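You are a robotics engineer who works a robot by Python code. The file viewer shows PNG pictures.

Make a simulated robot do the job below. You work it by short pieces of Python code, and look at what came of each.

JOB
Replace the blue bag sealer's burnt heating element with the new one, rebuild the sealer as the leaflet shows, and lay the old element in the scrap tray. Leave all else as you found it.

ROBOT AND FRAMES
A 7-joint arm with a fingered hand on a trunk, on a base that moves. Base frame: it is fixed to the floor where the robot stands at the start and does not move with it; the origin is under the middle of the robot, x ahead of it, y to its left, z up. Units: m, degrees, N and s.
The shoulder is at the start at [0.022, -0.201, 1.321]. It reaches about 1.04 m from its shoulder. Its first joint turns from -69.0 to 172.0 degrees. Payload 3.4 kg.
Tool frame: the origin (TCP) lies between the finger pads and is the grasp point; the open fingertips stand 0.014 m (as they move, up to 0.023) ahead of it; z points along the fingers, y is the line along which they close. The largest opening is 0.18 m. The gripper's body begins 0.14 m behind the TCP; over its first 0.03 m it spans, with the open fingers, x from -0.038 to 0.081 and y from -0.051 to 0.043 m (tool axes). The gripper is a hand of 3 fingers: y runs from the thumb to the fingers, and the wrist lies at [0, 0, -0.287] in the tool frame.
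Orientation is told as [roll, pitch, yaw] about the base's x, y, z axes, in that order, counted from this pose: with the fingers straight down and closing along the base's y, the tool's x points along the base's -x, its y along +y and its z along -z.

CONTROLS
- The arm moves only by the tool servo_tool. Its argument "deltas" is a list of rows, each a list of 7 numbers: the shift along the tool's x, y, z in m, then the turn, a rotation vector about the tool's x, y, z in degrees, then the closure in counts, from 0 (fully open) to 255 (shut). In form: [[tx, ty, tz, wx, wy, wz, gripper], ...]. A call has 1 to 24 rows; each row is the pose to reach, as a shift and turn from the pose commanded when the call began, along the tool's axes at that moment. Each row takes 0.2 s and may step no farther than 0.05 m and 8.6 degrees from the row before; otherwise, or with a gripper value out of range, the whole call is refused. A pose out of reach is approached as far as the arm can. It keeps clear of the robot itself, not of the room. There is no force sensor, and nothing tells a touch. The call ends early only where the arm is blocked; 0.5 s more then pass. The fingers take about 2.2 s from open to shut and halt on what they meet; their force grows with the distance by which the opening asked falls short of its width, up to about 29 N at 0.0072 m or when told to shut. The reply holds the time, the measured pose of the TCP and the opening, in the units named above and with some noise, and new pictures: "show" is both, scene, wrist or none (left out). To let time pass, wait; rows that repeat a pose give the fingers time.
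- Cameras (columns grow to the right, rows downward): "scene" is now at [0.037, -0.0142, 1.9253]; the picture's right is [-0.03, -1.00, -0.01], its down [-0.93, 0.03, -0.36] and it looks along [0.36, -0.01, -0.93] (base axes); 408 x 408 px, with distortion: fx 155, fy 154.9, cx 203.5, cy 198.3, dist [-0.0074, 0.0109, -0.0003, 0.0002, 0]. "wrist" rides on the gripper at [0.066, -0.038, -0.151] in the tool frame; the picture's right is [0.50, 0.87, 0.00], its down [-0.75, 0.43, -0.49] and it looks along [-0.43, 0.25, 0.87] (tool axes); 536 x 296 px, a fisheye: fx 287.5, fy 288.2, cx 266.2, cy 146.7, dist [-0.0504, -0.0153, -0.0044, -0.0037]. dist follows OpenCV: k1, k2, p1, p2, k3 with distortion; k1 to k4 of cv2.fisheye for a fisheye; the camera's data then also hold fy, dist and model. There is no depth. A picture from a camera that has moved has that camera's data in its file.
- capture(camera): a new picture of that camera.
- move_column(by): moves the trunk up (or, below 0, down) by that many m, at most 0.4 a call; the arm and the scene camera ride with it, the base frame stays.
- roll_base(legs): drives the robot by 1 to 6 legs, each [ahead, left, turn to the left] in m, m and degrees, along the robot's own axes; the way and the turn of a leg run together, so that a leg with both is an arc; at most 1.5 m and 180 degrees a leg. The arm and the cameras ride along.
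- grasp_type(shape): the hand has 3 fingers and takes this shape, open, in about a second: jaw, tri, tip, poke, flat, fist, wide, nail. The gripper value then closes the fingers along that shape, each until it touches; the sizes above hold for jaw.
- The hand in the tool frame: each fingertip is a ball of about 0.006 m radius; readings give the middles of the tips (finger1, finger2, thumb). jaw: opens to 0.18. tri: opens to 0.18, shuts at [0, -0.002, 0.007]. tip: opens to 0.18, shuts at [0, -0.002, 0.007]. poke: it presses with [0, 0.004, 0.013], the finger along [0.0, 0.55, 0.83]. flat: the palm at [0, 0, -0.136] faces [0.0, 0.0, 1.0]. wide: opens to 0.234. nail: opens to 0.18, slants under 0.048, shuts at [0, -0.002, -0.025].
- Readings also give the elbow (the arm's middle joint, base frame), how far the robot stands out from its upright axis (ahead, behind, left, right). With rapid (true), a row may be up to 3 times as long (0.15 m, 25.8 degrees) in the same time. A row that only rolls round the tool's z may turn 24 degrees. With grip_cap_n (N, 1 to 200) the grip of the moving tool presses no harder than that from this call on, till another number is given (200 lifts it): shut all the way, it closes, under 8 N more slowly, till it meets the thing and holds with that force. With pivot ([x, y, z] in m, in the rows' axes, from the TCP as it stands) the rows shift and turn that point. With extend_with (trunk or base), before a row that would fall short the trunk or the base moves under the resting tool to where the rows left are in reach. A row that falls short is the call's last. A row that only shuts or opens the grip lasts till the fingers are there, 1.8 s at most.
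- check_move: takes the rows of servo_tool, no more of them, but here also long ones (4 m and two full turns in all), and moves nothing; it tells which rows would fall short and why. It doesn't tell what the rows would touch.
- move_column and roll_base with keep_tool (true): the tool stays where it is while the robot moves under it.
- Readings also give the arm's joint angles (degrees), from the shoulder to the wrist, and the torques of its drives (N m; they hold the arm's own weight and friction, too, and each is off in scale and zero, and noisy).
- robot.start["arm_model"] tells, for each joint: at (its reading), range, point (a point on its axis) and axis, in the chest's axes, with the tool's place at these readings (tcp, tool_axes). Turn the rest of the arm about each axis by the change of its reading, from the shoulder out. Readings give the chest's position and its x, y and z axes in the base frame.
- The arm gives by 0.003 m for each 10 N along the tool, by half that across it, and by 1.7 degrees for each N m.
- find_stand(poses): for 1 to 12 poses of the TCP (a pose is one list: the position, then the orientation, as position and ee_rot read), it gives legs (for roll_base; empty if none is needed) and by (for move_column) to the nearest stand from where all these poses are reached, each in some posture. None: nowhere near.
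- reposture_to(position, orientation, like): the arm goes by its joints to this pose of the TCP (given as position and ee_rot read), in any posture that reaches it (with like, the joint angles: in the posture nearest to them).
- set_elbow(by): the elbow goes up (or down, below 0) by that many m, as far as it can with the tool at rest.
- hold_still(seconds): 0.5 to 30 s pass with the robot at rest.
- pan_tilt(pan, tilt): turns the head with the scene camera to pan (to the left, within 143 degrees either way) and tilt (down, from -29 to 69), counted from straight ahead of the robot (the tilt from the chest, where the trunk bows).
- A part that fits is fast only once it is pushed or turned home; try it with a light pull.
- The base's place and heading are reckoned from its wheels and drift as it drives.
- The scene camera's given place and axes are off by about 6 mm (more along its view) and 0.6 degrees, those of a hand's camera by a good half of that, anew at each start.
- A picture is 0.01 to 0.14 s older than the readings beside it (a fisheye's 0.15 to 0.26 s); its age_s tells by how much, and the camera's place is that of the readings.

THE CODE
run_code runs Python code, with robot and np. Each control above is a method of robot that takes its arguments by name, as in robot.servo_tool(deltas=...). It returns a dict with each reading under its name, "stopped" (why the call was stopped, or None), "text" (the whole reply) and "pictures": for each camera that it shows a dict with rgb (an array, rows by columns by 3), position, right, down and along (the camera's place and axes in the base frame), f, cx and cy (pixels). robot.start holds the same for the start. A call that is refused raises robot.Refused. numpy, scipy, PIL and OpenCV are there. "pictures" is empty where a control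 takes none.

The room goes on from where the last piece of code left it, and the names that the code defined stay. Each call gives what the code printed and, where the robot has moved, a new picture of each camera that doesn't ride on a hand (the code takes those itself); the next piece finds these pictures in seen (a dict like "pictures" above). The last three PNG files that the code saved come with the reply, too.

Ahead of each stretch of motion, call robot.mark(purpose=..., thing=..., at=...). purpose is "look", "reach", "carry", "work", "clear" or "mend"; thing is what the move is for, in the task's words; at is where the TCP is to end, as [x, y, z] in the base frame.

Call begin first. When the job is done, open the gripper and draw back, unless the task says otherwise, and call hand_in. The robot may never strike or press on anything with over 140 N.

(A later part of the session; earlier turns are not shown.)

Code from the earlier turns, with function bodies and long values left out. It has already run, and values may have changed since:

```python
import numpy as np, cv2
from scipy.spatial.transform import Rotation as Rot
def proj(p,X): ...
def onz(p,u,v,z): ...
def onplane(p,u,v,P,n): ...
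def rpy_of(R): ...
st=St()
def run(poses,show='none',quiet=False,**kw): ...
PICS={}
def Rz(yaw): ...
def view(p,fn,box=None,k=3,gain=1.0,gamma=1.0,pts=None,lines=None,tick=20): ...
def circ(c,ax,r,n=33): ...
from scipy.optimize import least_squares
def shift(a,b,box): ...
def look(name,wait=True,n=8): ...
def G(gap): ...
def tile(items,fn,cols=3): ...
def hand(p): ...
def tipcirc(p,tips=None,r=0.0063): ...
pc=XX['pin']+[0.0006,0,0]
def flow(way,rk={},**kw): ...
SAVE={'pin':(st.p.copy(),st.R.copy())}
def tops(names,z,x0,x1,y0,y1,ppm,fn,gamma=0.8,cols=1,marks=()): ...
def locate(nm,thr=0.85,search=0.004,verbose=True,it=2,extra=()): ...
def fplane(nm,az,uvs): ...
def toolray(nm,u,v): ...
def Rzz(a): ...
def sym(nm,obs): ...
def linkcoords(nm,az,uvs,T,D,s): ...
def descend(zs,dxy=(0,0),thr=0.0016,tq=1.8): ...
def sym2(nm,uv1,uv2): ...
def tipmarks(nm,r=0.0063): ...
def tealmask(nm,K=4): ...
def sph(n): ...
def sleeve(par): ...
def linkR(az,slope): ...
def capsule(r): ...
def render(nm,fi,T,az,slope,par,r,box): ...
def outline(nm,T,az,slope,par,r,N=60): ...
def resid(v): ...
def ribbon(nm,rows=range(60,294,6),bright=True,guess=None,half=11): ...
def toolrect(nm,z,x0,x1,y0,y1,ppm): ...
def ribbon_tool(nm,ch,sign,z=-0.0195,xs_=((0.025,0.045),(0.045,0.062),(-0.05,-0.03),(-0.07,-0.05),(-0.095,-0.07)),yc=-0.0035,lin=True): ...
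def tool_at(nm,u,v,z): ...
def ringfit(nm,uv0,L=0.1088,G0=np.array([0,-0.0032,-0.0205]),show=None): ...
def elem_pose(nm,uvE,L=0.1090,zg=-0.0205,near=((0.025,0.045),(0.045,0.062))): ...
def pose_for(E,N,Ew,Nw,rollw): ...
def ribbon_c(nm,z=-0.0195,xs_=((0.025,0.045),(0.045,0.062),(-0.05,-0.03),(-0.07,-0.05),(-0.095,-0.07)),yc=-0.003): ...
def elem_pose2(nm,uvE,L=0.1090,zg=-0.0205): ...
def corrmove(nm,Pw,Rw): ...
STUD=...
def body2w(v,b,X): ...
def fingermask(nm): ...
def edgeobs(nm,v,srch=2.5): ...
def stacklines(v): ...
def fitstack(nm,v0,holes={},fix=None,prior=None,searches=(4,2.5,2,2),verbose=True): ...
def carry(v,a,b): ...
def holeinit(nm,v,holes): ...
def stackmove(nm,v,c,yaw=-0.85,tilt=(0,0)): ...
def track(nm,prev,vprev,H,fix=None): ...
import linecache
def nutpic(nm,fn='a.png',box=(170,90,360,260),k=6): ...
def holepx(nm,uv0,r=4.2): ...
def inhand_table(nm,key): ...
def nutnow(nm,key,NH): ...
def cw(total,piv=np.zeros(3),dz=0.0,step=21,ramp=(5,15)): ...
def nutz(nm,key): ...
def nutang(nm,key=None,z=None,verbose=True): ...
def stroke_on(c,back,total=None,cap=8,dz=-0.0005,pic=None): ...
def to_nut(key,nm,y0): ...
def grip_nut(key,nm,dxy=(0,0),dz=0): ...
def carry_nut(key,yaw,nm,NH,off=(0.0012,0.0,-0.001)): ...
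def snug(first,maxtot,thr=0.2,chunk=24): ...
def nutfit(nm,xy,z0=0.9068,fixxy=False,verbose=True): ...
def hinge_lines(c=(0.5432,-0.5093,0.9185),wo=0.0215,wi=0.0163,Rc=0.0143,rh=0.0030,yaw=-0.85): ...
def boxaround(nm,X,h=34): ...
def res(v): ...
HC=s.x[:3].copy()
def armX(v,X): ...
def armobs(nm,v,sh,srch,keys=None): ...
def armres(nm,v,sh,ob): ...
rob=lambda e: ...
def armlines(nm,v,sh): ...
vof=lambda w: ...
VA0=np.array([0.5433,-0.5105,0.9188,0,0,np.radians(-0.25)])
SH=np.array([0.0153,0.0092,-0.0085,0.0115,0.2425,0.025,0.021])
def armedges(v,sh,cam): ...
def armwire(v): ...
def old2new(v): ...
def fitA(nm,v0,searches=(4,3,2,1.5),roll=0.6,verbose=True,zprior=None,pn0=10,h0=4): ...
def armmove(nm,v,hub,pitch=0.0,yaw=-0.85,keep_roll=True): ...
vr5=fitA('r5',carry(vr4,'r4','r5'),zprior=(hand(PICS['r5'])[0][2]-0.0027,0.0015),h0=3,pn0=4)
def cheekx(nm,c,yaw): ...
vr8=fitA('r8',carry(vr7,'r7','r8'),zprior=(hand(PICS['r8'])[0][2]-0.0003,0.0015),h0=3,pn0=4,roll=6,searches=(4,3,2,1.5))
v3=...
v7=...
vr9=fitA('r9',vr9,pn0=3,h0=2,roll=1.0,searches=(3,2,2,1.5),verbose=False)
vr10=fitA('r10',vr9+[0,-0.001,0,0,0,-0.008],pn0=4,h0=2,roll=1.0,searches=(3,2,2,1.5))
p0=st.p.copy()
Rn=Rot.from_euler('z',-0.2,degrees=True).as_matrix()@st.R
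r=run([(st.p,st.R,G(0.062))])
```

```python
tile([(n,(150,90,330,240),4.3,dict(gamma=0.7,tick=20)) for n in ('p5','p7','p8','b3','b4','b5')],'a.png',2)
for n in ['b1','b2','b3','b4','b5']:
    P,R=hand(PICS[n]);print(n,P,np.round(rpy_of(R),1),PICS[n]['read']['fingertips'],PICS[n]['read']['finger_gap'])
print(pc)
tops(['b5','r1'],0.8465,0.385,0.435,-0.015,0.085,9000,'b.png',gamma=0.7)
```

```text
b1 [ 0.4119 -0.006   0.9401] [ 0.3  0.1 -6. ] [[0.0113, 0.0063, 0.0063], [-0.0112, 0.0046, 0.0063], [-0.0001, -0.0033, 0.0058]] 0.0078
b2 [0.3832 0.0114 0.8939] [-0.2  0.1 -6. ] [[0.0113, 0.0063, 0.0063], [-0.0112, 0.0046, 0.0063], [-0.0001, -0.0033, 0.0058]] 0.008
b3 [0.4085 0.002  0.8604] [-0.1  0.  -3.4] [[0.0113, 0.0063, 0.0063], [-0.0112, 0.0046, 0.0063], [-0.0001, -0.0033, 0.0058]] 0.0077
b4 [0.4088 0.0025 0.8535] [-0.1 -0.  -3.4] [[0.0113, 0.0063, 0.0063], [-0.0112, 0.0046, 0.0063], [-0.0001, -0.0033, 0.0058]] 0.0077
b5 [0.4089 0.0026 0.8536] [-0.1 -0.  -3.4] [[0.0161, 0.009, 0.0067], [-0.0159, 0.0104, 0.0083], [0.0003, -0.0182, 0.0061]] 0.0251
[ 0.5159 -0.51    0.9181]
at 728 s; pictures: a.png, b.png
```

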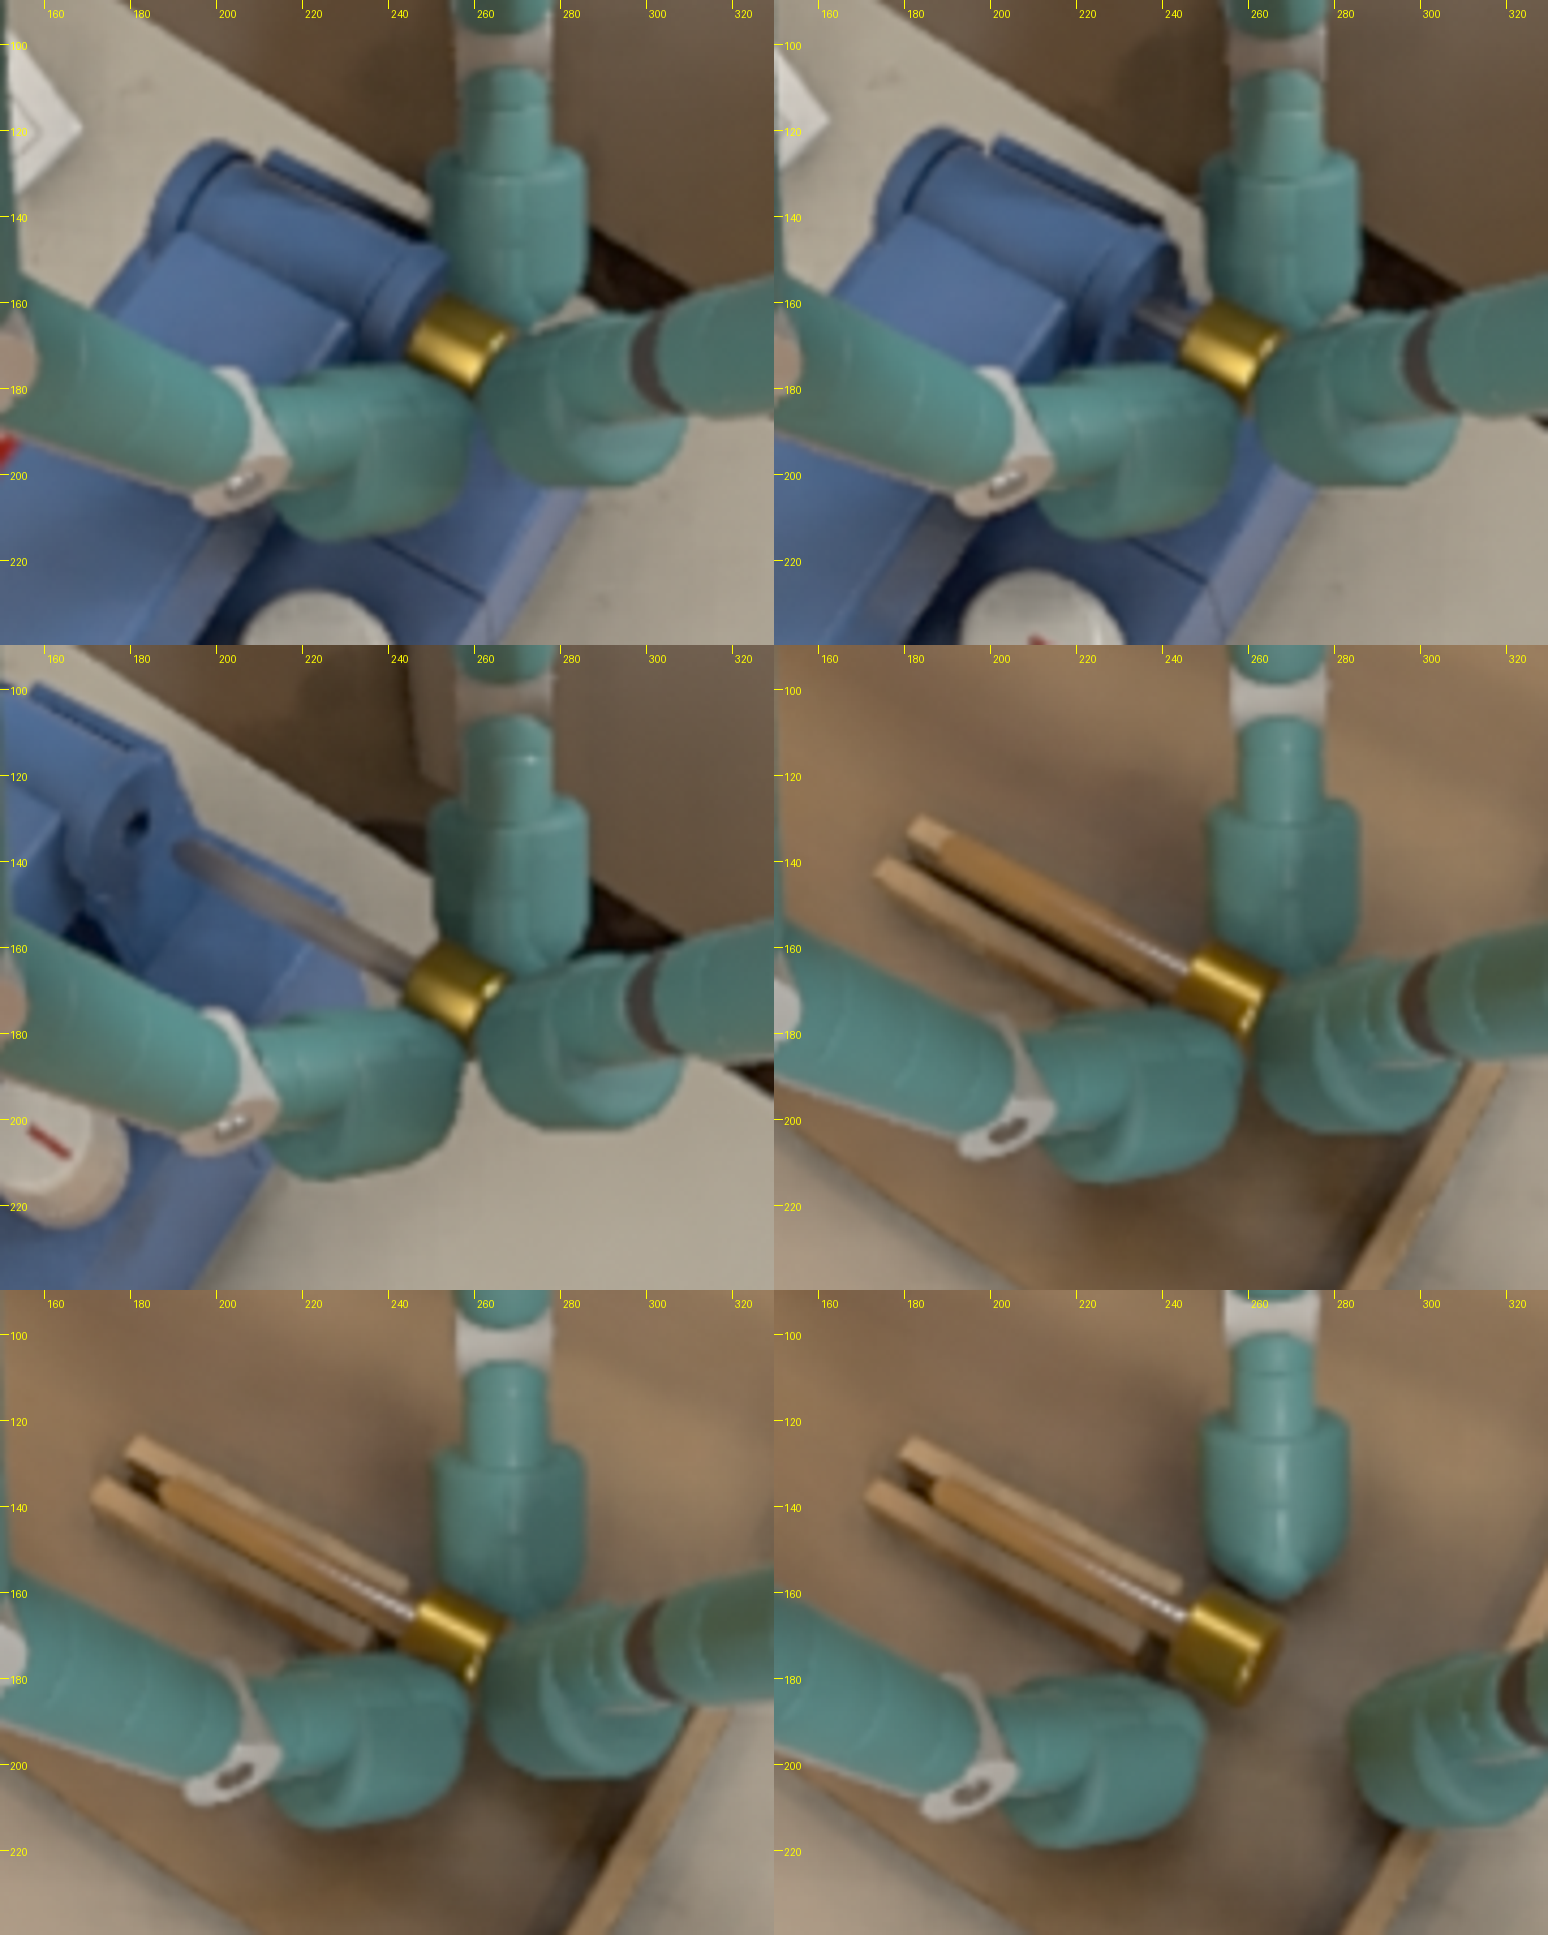

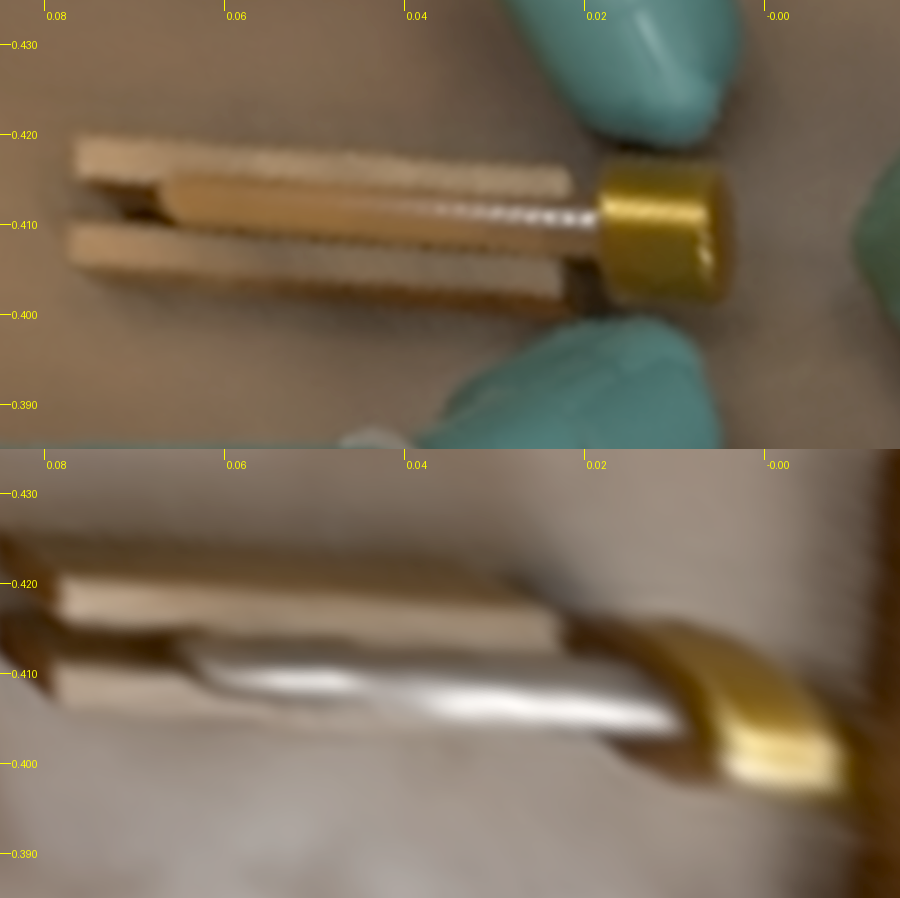

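```python
Pp,Rp=SAVE['pin']
robot.mark(purpose='reach',thing='hinge pin',at=[0.4089,0.0026,0.8536])
r=flow([(st.p+[0,0,0.035],None),([0.535,-0.31,0.985],Rz(-82)),([0.415,-0.02,0.93],Rz(-8)),(Pp+[0.0005,0,0.03],Rp),(Pp+[0.0005,0,0.0003],Rp)],v=0.04,av=8.0,vend=0.003,acc=0.010,g=G(0.025),gspan=(0.25,0.75),blend=0.03)
look('q1')
box=(168,120,272,190);d_,cc=shift(PICS['b5'],PICS['q1'],(170,120,245,172));print(d_,cc)
tile([(n,(150,90,330,240),4.3,dict(gamma=0.7,tick=20)) for n in ('b5','q1')],'a.png',2)
```

```text
t 732.2 pos [0.4093, 0.0041, 0.8544] rot [-0.2, 0.0, -3.4] gap 0.0256 stopped None | err mm [0.2 1.1 1.1] elbow [0.3294, -0.3537, 1.139] q [59.9, 27.8, -89.0, 121.5, 59.9, -92.9, 6.2]
q1 tcp(cam) [0.4081 0.002  0.855 ] [-0.22 -0.01 -3.37] cmd [0.4091 0.003  0.8533] read [0.4092, 0.004, 0.8544] gap 0.0256 tips [[0.0159, 0.009, 0.0065], [-0.0158, 0.0083, 0.0067], [-0.0002, -0.019, 0.0071]]
[-0.2163 -0.857 ] 0.9879446300656461
at 733 s; pictures: scene, a.png
```

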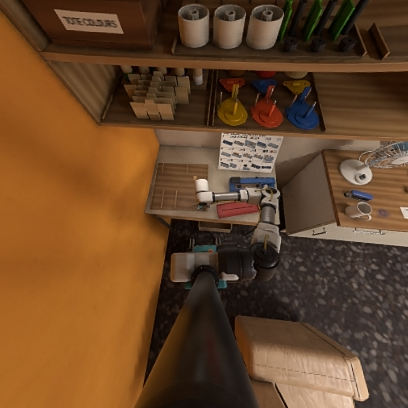

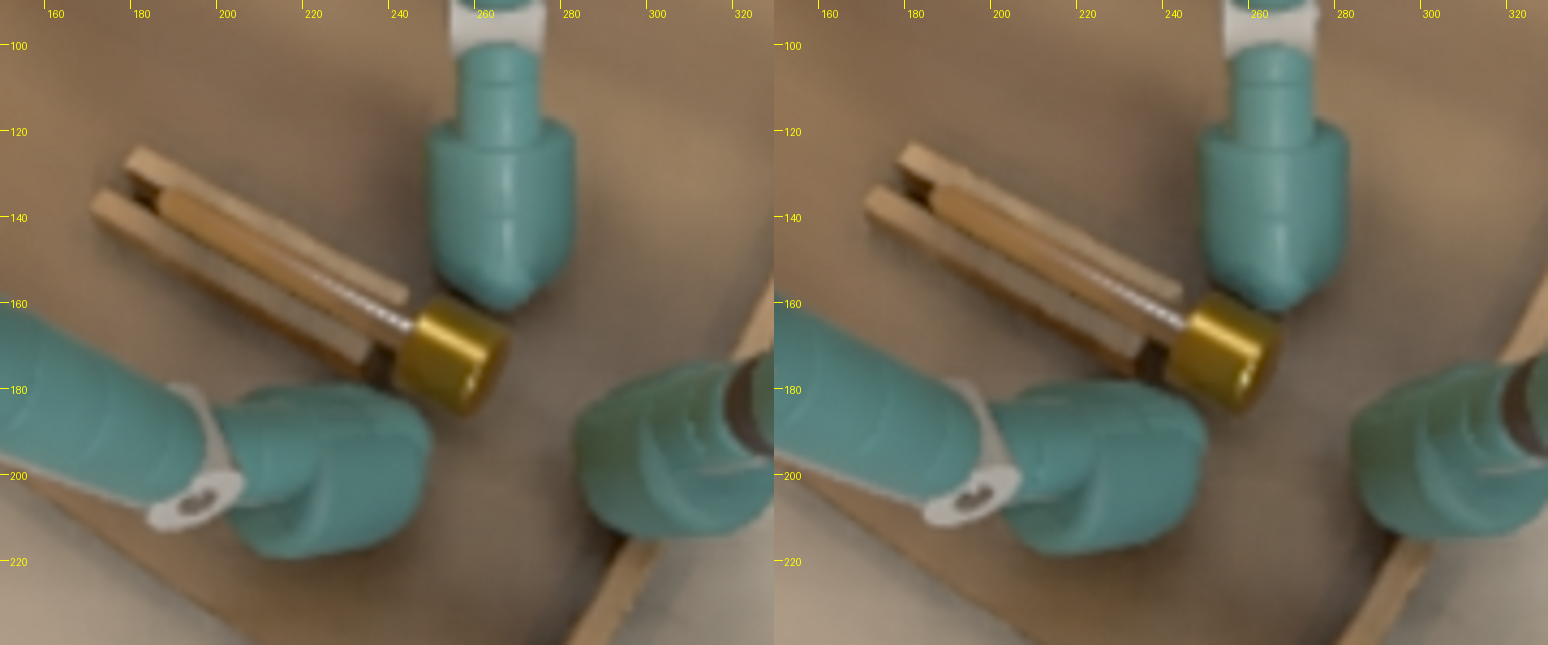

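```python
r=run([(st.p+[0.0003,0.0002,-0.0003],st.R,st.g),(st.p+[0.0003,0.0002,-0.0003],st.R,255)],grip_cap_n=10);print(r['fingertips'])
look('q2')
robot.mark(purpose='carry',thing='hinge pin',at=[0.455,-0.509,0.925])
r=run([(st.p+[0,0,d],st.R,255) for d in (0.002,0.006,0.012,0.02)]);print(r['fingertips'])
look('q3')
tile([(n,(150,90,330,240),4.3,dict(gamma=0.7,tick=20)) for n in ('b4','q2','b3','q3')],'a.png',2)
```

```text
t 734.7 pos [0.4093, 0.004, 0.8545] rot [-0.1, -0.1, -3.4] gap 0.0078 stopped None | err mm [-0.1  0.8  1.5] elbow [0.3294, -0.3537, 1.139] q [59.9, 27.8, -89.0, 121.5, 59.9, -92.9, 6.2]
[[0.0106, 0.0051, 0.007], [-0.0104, 0.0052, 0.0067], [0.0003, -0.003, 0.0053]]
q2 tcp(cam) [0.4081 0.0019 0.8551] [-0.21 -0.01 -3.37] cmd [0.4094 0.0032 0.853 ] read [0.4093, 0.0039, 0.8545] gap 0.0078 tips [[0.0106, 0.0051, 0.007], [-0.0104, 0.0052, 0.0067], [0.0003, -0.003, 0.0053]]
t 736.6 pos [0.4078, 0.0036, 0.8737] rot [-0.2, -0.1, -3.4] gap 0.0068 stopped None | err mm [-1.6  0.4  0.7] elbow [0.3343, -0.3542, 1.154] q [61.8, 28.0, -88.3, 123.1, 62.3, -94.0, 7.3]
[[0.0106, 0.0051, 0.007], [-0.0113, 0.0061, 0.0069], [-0.0002, -0.0018, 0.006]]
q3 tcp(cam) [0.4061 0.0024 0.8735] [-0.26  0.09 -3.44] cmd [0.4094 0.0032 0.873 ] read [0.4078, 0.0034, 0.8735] gap 0.0068 tips [[0.0109, 0.0057, 0.0064], [-0.0113, 0.0061, 0.0069], [-0.0002, -0.0018, 0.006]]
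at 737 s; pictures: scene, a.png
```

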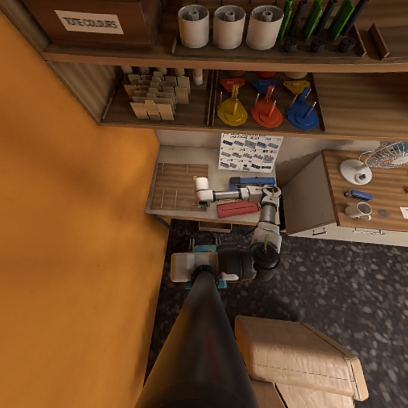

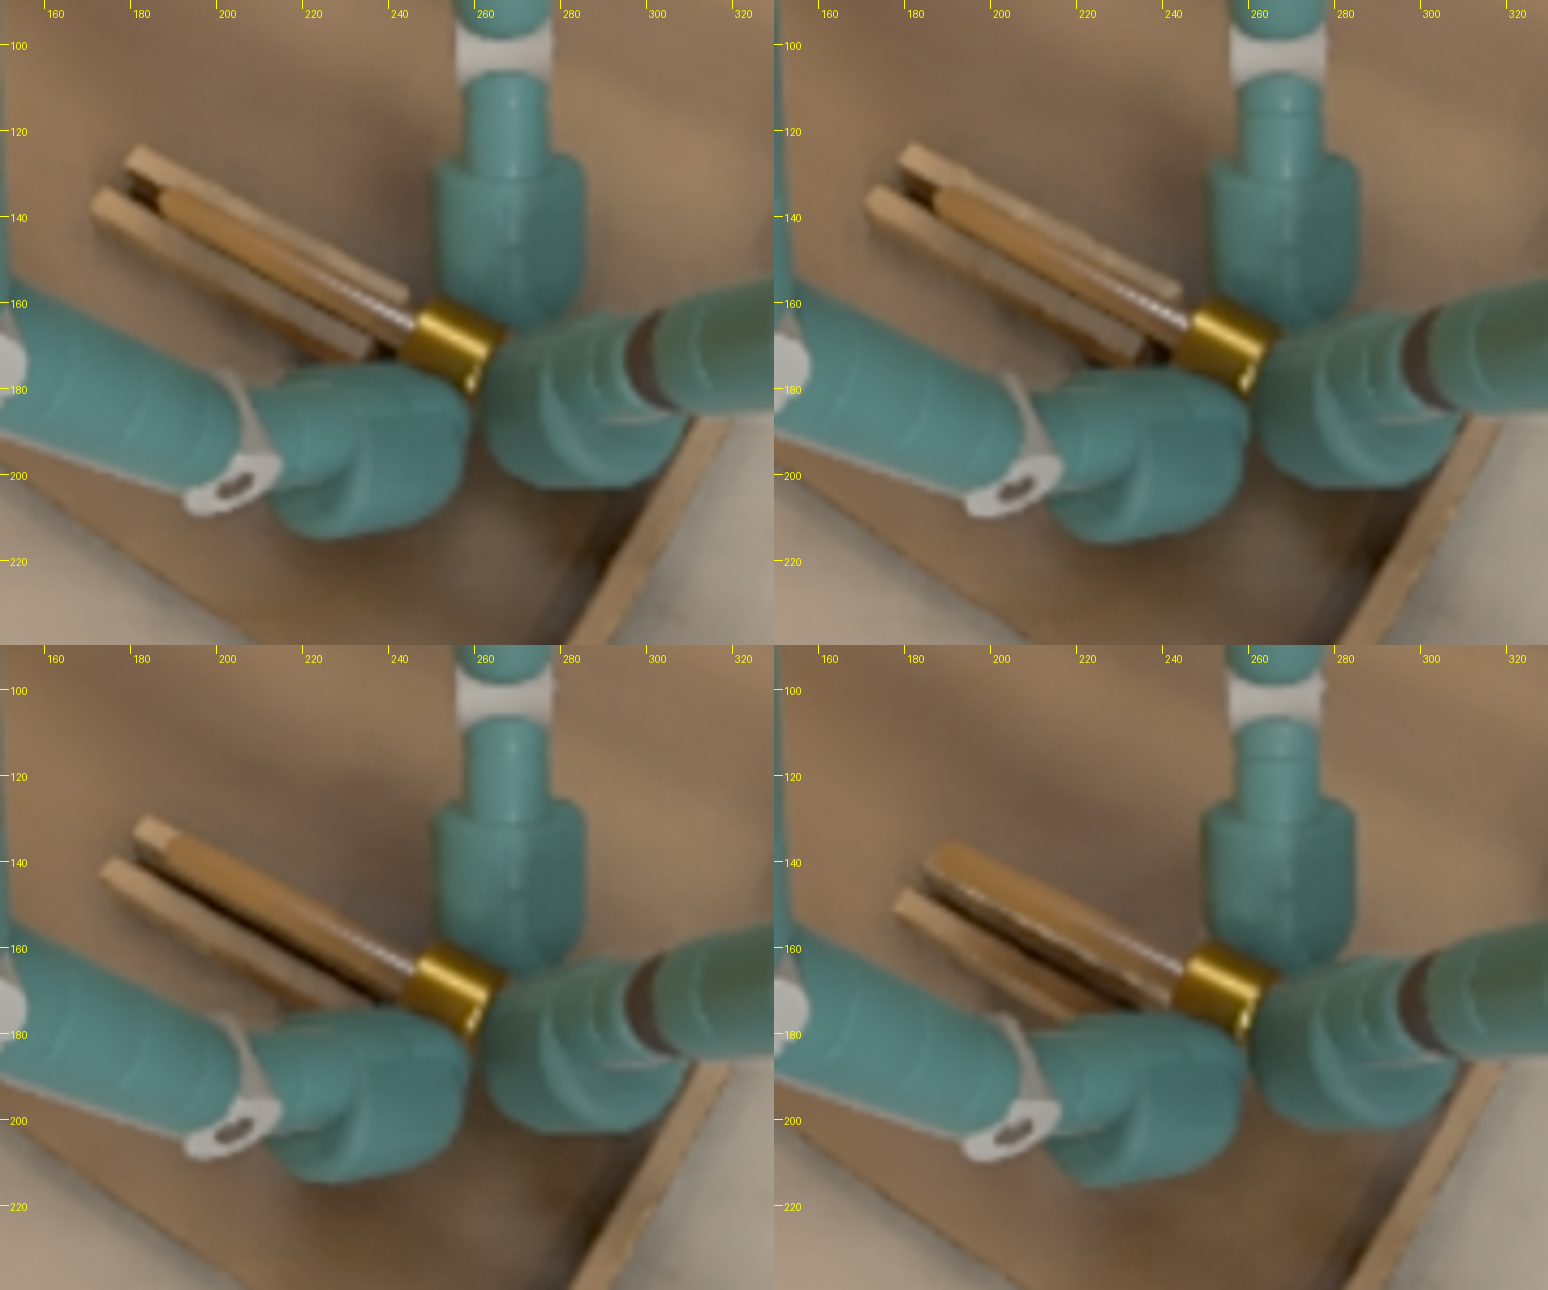

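```python
r=flow([(st.p+[0,-0.01,0.05],Rz(-6)),([0.415,-0.25,0.955],Rz(-50)),([0.432,-0.5085,0.935],Rz(-90.6)),([0.4545,-0.5085,0.9245],Rz(-90.6))],v=0.04,av=8.0,vend=0.003,acc=0.009,blend=0.03)
look('q4');locate('q4')
tile([(n,(150,90,290,200),5.6,dict(gamma=0.65,tick=10)) for n in ('p8','q4')],'a.png',2)
tile([(n,None,1.5,dict(gamma=0.7,tick=40)) for n in ('p8','q4')],'b.png',2)
```

```text
t 741.4 pos [0.4546, -0.5085, 0.9259] rot [0.3, -0.3, -90.4] gap 0.0062 stopped None | err mm [0.1 0.  1.4] elbow [0.0994, -0.5782, 1.2828] q [54.5, 81.8, -67.3, 110.1, 80.2, -79.6, 28.7]
q4 tcp(cam) [ 0.454  -0.5094  0.923 ] [  0.1   -0.19 -90.47] cmd [ 0.4545 -0.5085  0.9245] read [0.4547, -0.5084, 0.9255] gap 0.0062 tips [[0.0109, 0.0057, 0.0064], [-0.0113, 0.0061, 0.0069], [-0.0002, -0.0018, 0.006]]
  loc q4: n=5 med=0.07 dv [ 0.4 -1.3  1. ] [-0.01 -0.02  0.05] sd [0.42 0.26 0.44] hand [ 0.4544 -0.5107  0.924 ] [  0.12  -0.2  -90.42]
at 742 s; pictures: scene, a.png, b.png
```

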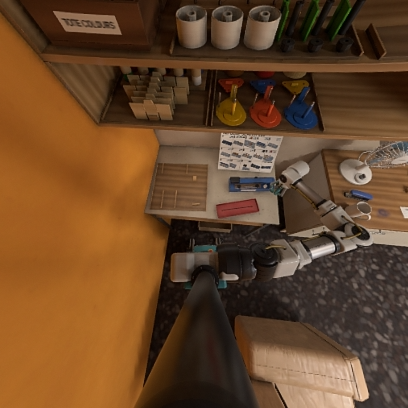

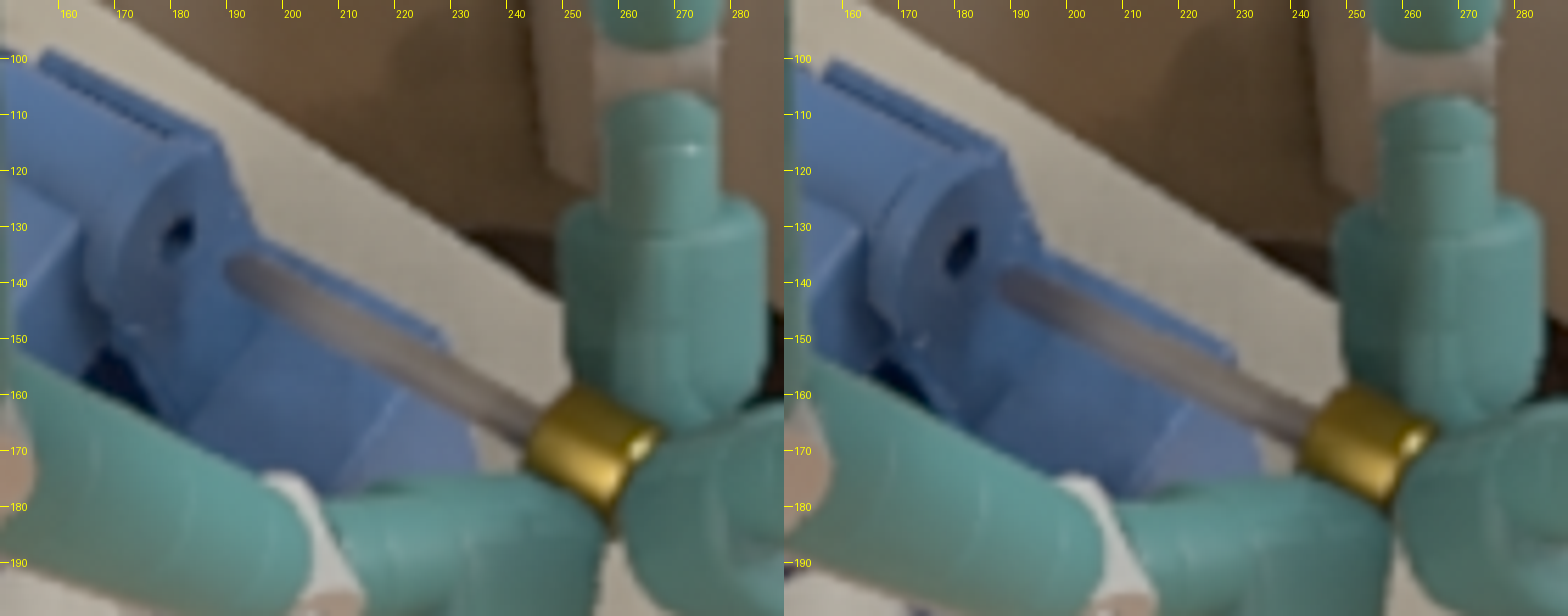

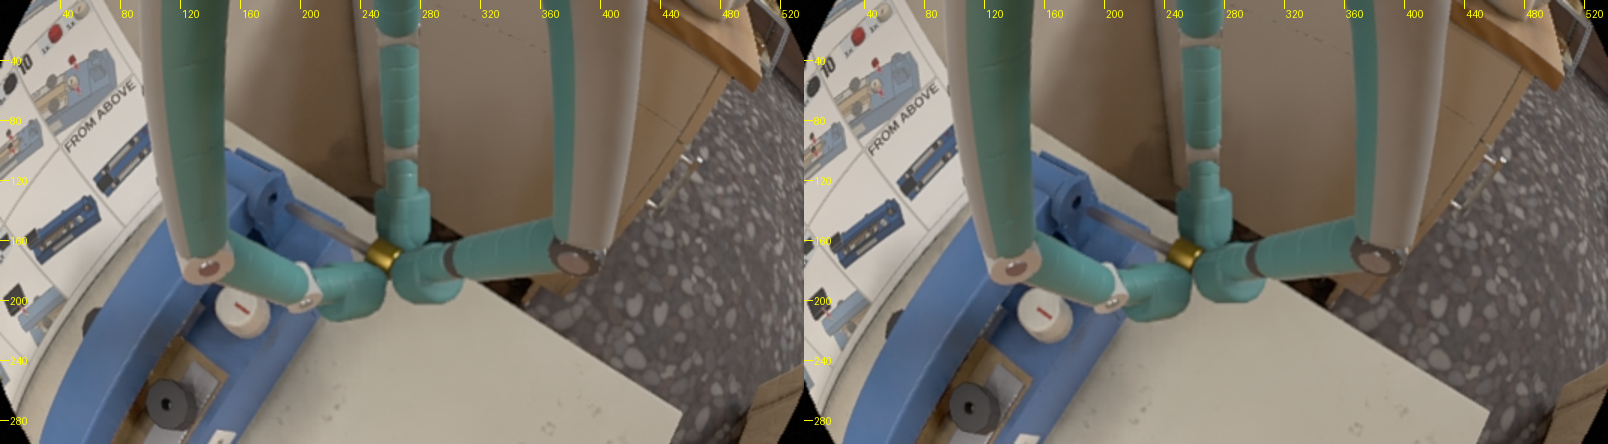

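```python
def warm(nm):
    a=PICS[nm]['rgb'].astype(np.float32);return a[...,0]-a[...,2]
def eccshift(A,B,box,init=(0,0)):
    w=np.array([[1,0,box[0]+init[0]],[0,1,box[1]+init[1]]],np.float32)
    cc,w=cv2.findTransformECC(A[box[1]:box[3],box[0]:box[2]].copy(),B.copy(),w,cv2.MOTION_TRANSLATION,(3,200,1e-6),None,1);return w[:,2]-box[:2],round(cc,3)
gr=lambda nm:cv2.cvtColor(PICS[nm]['rgb'].astype(np.float32),cv2.COLOR_RGB2GRAY)
print('head',eccshift(warm('p8'),warm('q4'),(241,156,270,184)))
print('tip',eccshift(warm('p8'),warm('q4'),(186,133,199,144),(-1,3)))
print('hole',eccshift(gr('p8'),gr('q4'),(175,125,187,137),(0,3)),'cheek',eccshift(gr('p8'),gr('q4'),(155,96,195,128),(0,2.5)))
print('knob',eccshift(gr('p8'),gr('q4'),(144,192,182,228),(-1,2)),'nut',eccshift(gr('p8'),gr('q4'),(95,250,132,290),(-1,2)))
print('beam',eccshift(gr('p8'),gr('q4'),(70,240,100,280),(-1,2)),eccshift(gr('p8'),gr('q4'),(20,240,50,280),(-1,2)))
def pinwire(c,ax,rs=0.0025,rh=0.0072):
    c=np.array(c);ax=np.array(ax)/np.linalg.norm(ax);return [circ(c+ax*s,ax,r) for s,r in((-0.006,rh),(0.006,rh),(0.006,rs),(0.051,rs))]
its=[]
for n,hc,yw in (('p8',np.array([0.5433,-0.5105,0.9188]),-0.25),('q4',HC,-0.85)):
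    P,R=hand(PICS[n]);ax=Rzz(yw)@[1,0,0]
    its.append((n,(170,115,275,190),7.5,dict(gamma=0.65,tick=10,lines=pinwire(P+R@[0,0.0085,0.0066],R[:,1])+[circ(hc-ax*0.0213,ax,0.0032)])))
    print(n,P,rpy_of(R),'head',P+R@[0,0.0085,0.0066])
tile(its,'a.png',2)
tile([(n,(172,120,212,150),19,dict(gamma=0.65,tick=5)) for n in('p8','q4')],'b.png',2)
```

```text
head (array([-1.6575, -0.65  ]), 0.992)
tip (array([-1.5688,  3.1699]), 0.89)
hole (array([0.1377, 2.7396]), 0.942) cheek (array([0.2056, 1.8893]), 0.995)
knob (array([-1.0965,  2.902 ]), 0.941) nut (array([-0.5252,  2.4894]), 0.971)
beam (array([-0.7247,  1.2267]), 0.993) (array([-3.2982,  8.2158]), 0.967)
p8 [ 0.4531 -0.5107  0.9246] [ -0.2112   0.1985 -89.9512] head [ 0.4616 -0.5107  0.918 ]
q4 [ 0.4544 -0.5107  0.924 ] [  0.1196  -0.1999 -90.4244] head [ 0.4629 -0.5108  0.9174]
at 742 s; pictures: a.png, b.png
```

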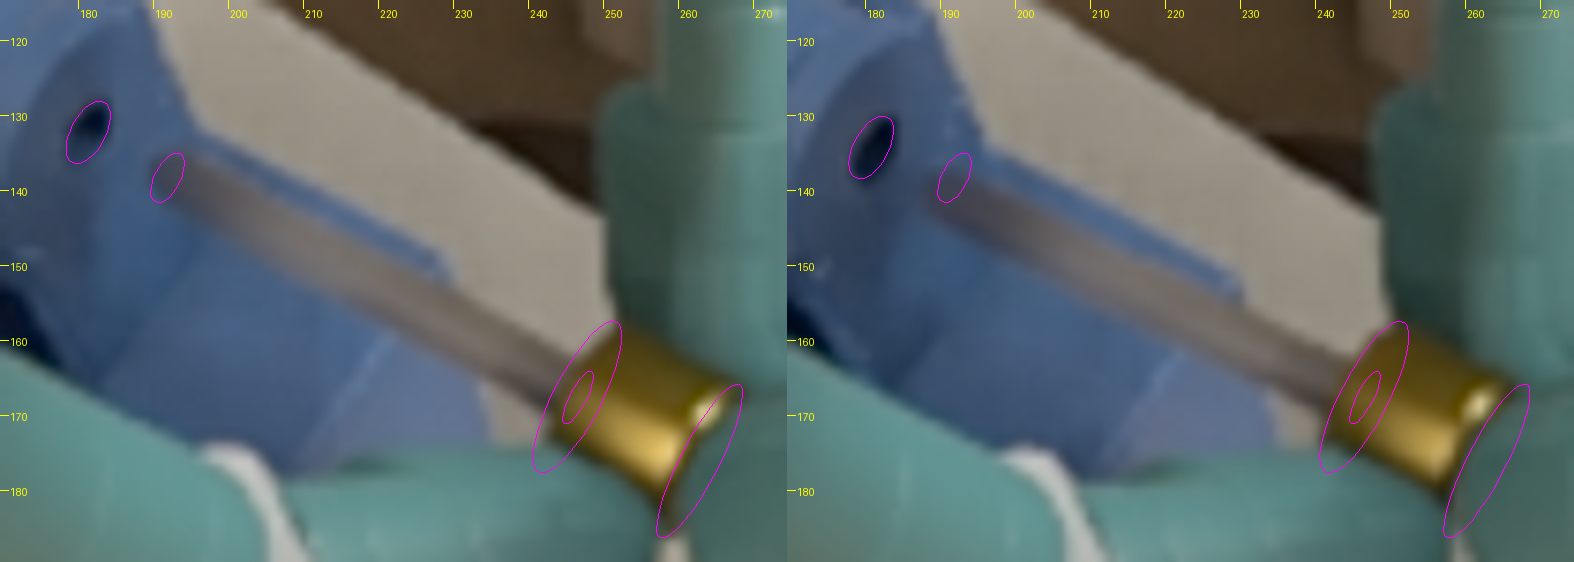

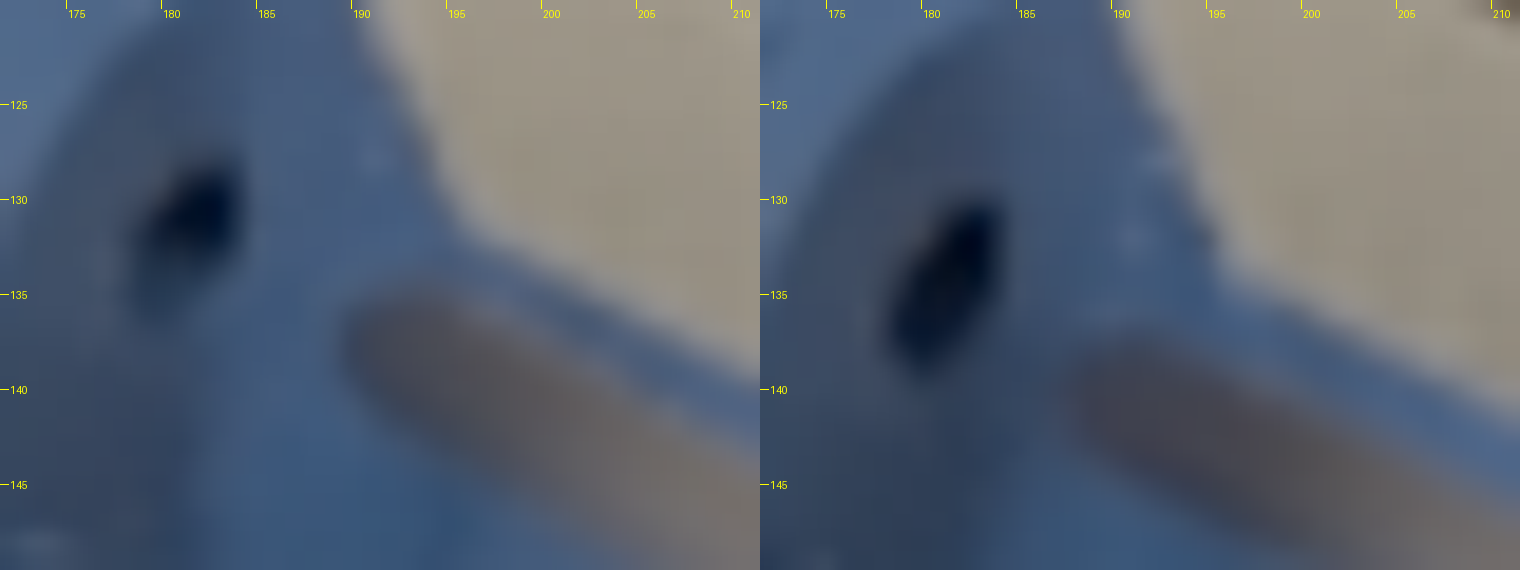

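```python
def pinpose(nm,dh,dt,verbose=True):
    """pin pose from the picture shifts of head and tip against the nominal grip"""
    p=PICS[nm];P,R=hand(p);h0=np.array([0,0.0085,0.0066]);t0=h0+[0,0.051,0];uh=proj(p,P+R@h0)[0]+dh;ut=proj(p,P+R@t0)[0]+dt
    def pose(w):
        h=h0+w[:3];a=np.array([w[3],1,w[4]]);a/=np.linalg.norm(a);return P+R@h,P+R@(h+a*0.051),R@a
    def f(w):
        h,t,a=pose(w);return np.r_[(proj(p,h)[0]-uh)/0.2,(proj(p,t)[0]-ut)/0.3,w[0]/0.0005,w[2]/0.0007,w[4]/0.05]
    s=least_squares(f,np.zeros(5),x_scale=1e-3);h,t,a=pose(s.x);C=np.linalg.inv(s.jac.T@s.jac)
    if verbose: print(nm,'in hand',np.round(s.x[:3]*1e3,2),'yaw/pitch in hand',np.round(np.degrees(s.x[3:]),2),'sd',np.round(np.degrees(np.sqrt(np.diag(C)[3:])),2),'\n  head',np.round(h,4),'tip',np.round(t,4),'axis yaw',round(np.degrees(np.arctan2(a[1],a[0])),2),'rise',round(np.degrees(a[2]),2))
    return h,t,a
h,t,a=pinpose('q4',np.array([-1.66,-0.65]),np.array([-1.7,2.9]))
pinpose('p8',np.zeros(2),np.zeros(2))
for n,uv,hc,yw in (('p8',(181.4,132.0),np.array([0.5433,-0.5105,0.9188]),-0.25),('q4',(181.3,134.6),HC,-0.85)):
    ax=Rzz(yw)@[1,0,0];print(n,'hole on the face plane',onplane(PICS[n],*uv,hc-ax*0.0213,ax),'on z',onz(PICS[n],*uv,0.9188))
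for n,v in (('p8',VA0),('q4',np.r_[0.5436,-0.510,0.9188,0,0,np.radians(-0.55)])):
    o=armobs(n,v,SH,3,('B','F'));e=armres(n,v,SH,o)
    for k_ in 'BF': print(n,k_,[(round(x[1]*220+12),round(float(ee),1)) for x,ee in zip(o,e) if x[0]==k_][::3])
    nutfit(n,STUD['FR'] if n=='q4' else (0.5127,-0.400),0.9072)
tile([(n,(0,180,190,296),4.1,dict(gamma=0.65,tick=20)) for n in('p8','q4')],'b.png',2)
```

```text
q4 in hand [0.07 1.18 0.14] yaw/pitch in hand [1.72 2.57] sd [0.34 0.6 ] 
  head [ 0.4641 -0.5107  0.9173] tip [ 0.5151 -0.5096  0.9151] axis yaw 1.28 rise -2.45
p8 in hand [0. 0. 0.] yaw/pitch in hand [0. 0.] sd [0.35 0.63] 
  head [ 0.4616 -0.5107  0.918 ] tip [ 0.5126 -0.5106  0.9178] axis yaw 0.05 rise -0.21
p8 hole on the face plane [ 0.522  -0.5105  0.919 ] on z [ 0.5221 -0.5106  0.9188]
q4 hole on the face plane [ 0.5225 -0.5097  0.918 ] on z [ 0.522  -0.5094  0.9188]
p8 B [(38, 1.2), (53, 0.9), (68, 0.9), (84, 0.9), (99, 1.1), (114, 1.2), (130, 0.7), (145, 0.7), (160, 0.6), (176, 0.6)]
p8 F [(43, 0.7), (63, -1.0), (79, -1.8), (94, -0.8), (109, -0.7), (125, -1.2), (140, -0.7)]
  p8: centre [ 0.5126 -0.4003] R 12.39 angle 3.0 rms 0.27 n 180 px [110.28 269.35] -> top z on axis 0.9068
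q4 B [(38, 1.6), (53, 1.5), (68, 1.6), (84, 1.5), (99, 1.7), (114, 1.5), (130, 1.4), (145, 1.4), (160, 1.4), (176, 1.3)]
q4 F [(38, 0.2), (58, -0.2), (73, -1.0), (89, 0.1), (104, -0.0), (119, -0.1), (135, 0.2)]
  q4: centre [ 0.5137 -0.3994] R 12.38 angle 26.0 rms 0.27 n 180 px [109.63 271.78] -> top z on axis 0.9069
at 742 s; pictures: b.png
```

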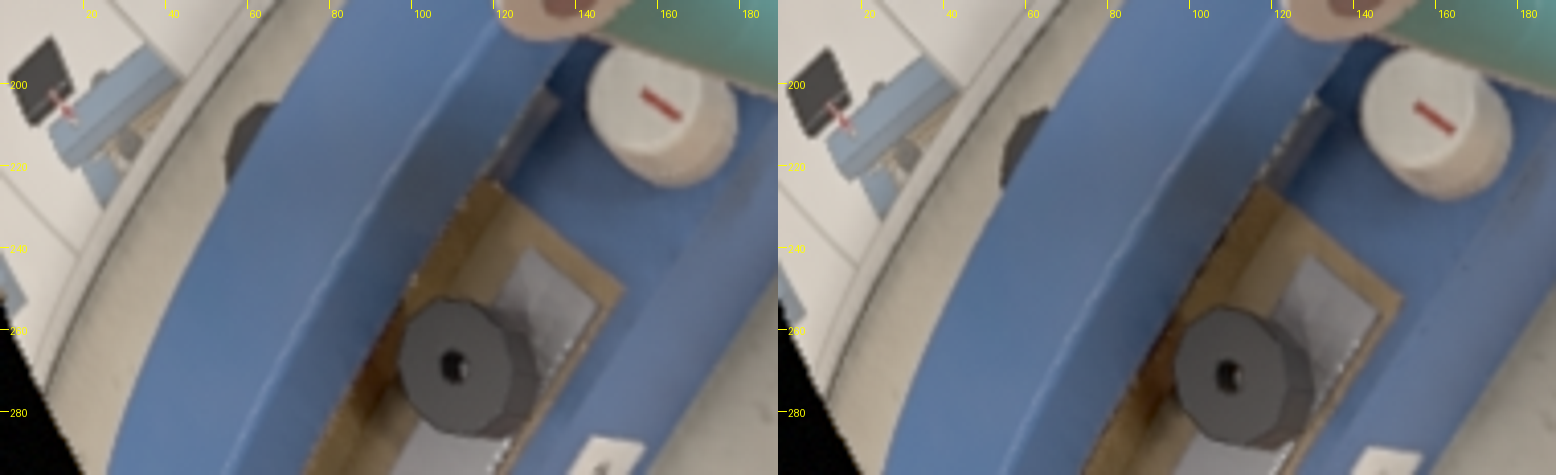

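```python
HOLEF=np.array([0.5224,-0.5095,0.9183]);axh=Rzz(-0.85)@np.array([1.,0,0])
def pinmove(nm,t,a,tip,ax=None):
    ax=axh if ax is None else ax;Pa,Ra=hand(PICS[nm]);c=np.cross(a,ax);D=Rot.from_rotvec(c/np.linalg.norm(c)*np.arcsin(np.linalg.norm(c))).as_matrix()
    return corrmove(nm,tip+D@(Pa-t),D@Ra)
Pc,Rc=pinmove('q4',t,a,HOLEF-axh*0.0025);print(Pc-st.p,rpy_of(Rc))
r=flow([(Pc,Rc)],v=0.003,acc=0.002,vend=0.0015,av=1.5)
look('q5');locate('q5');nutfit('q5',STUD['FR'],0.9072)
dh,c1=eccshift(warm('p8'),warm('q5'),(241,156,270,184),(-1.6,-0.6));print(dh,c1)
print('tip',eccshift(warm('q4'),warm('q5'),(187,136,200,147)),'shaft',eccshift(warm('q4'),warm('q5'),(196,141,215,154)))
tile([(n,(170,118,215,152),17,dict(gamma=0.6,tick=5,lines=[circ(HOLEF+[0,0,0.0003],axh,0.0032)])) for n in('q4','q5')],'b.png',2)
```

```text
[0.0045 0.0024 0.0006] [  2.4501   0.0349 -92.7322]
t 743.1 pos [0.458, -0.5065, 0.9274] rot [2.2, -0.2, -92.7] gap 0.005 stopped None | err mm [-1.  -0.4  2.3] elbow [0.0905, -0.578, 1.2892] q [53.9, 82.8, -67.3, 111.6, 79.2, -77.2, 31.8]
q5 tcp(cam) [ 0.4572 -0.5071  0.9267] [  2.24  -0.05 -92.69] cmd [ 0.459  -0.5061  0.9251] read [0.4582, -0.5064, 0.9275] gap 0.0056 tips [[0.0074, 0.0026, 0.0052], [-0.0087, 0.003, 0.0065], [0.0001, -0.0005, 0.0051]]
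  loc q5: n=7 med=0.10 dv [ 0.5 -1.1 -1. ] [-0.03  0.02  0.  ] sd [0.37 0.26 0.4 ] hand [ 0.4577 -0.5082  0.9256] [  2.23  -0.07 -92.69]
  q5: centre [ 0.514  -0.3993] R 12.38 angle 3.0 rms 0.26 n 180 px [120.37 279.24] -> top z on axis 0.9073
[-0.6015 -3.2303] 0.927
tip (array([3.2946, 3.0895]), 0.933) shaft (array([10.9043,  6.0061]), 0.934)
at 744 s; pictures: scene, b.png
```

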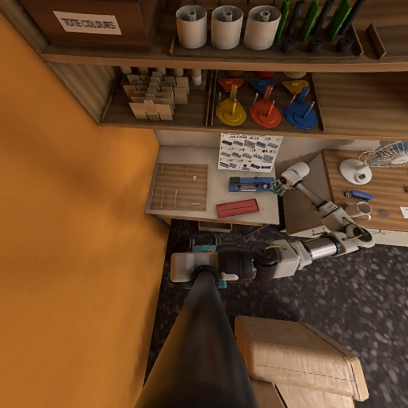

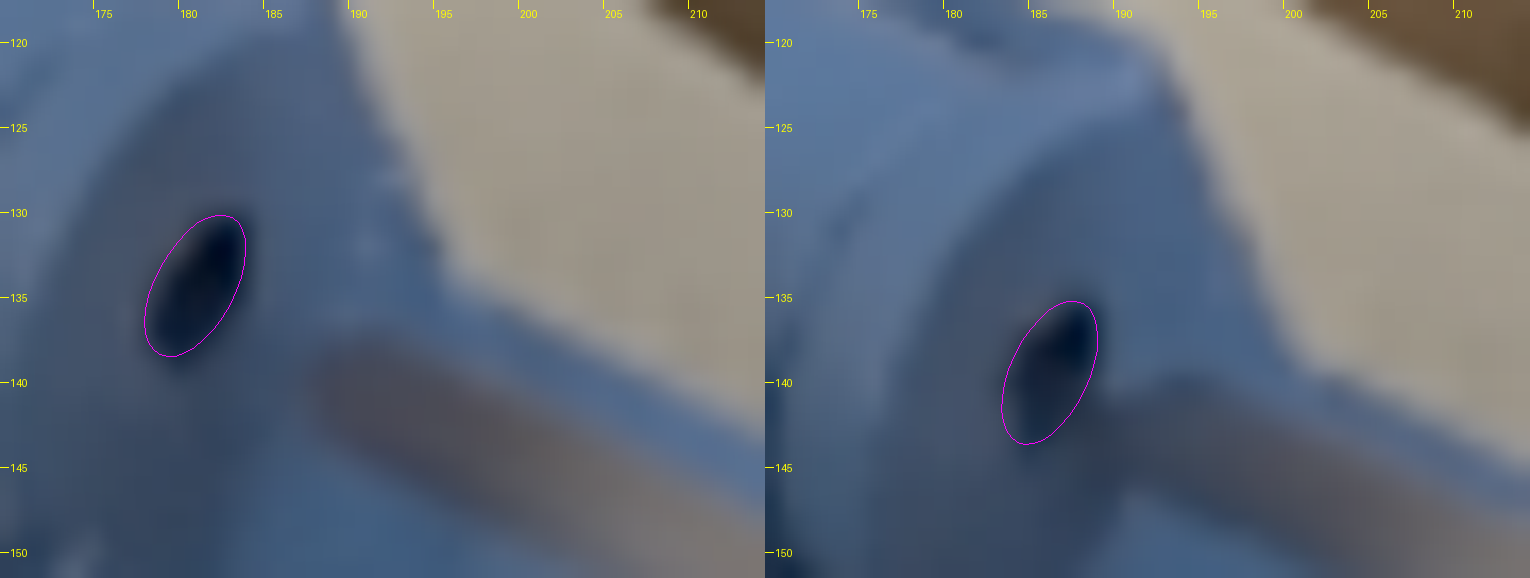

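```python
its=[]
for n in ('q4','q5'):
    P,R=hand(PICS[n]);its.append((n,(170,115,290,205),6.6,dict(gamma=0.6,tick=10)))
    its.append((n,(170,115,290,205),6.6,dict(gamma=0.6,tick=10,lines=pinwire(P+R@[0,0.0085,0.0066],R[:,1])+tipcirc(PICS[n]))))
tile(its,'a.png',2)
```

```text
at 744 s; pictures: a.png
```

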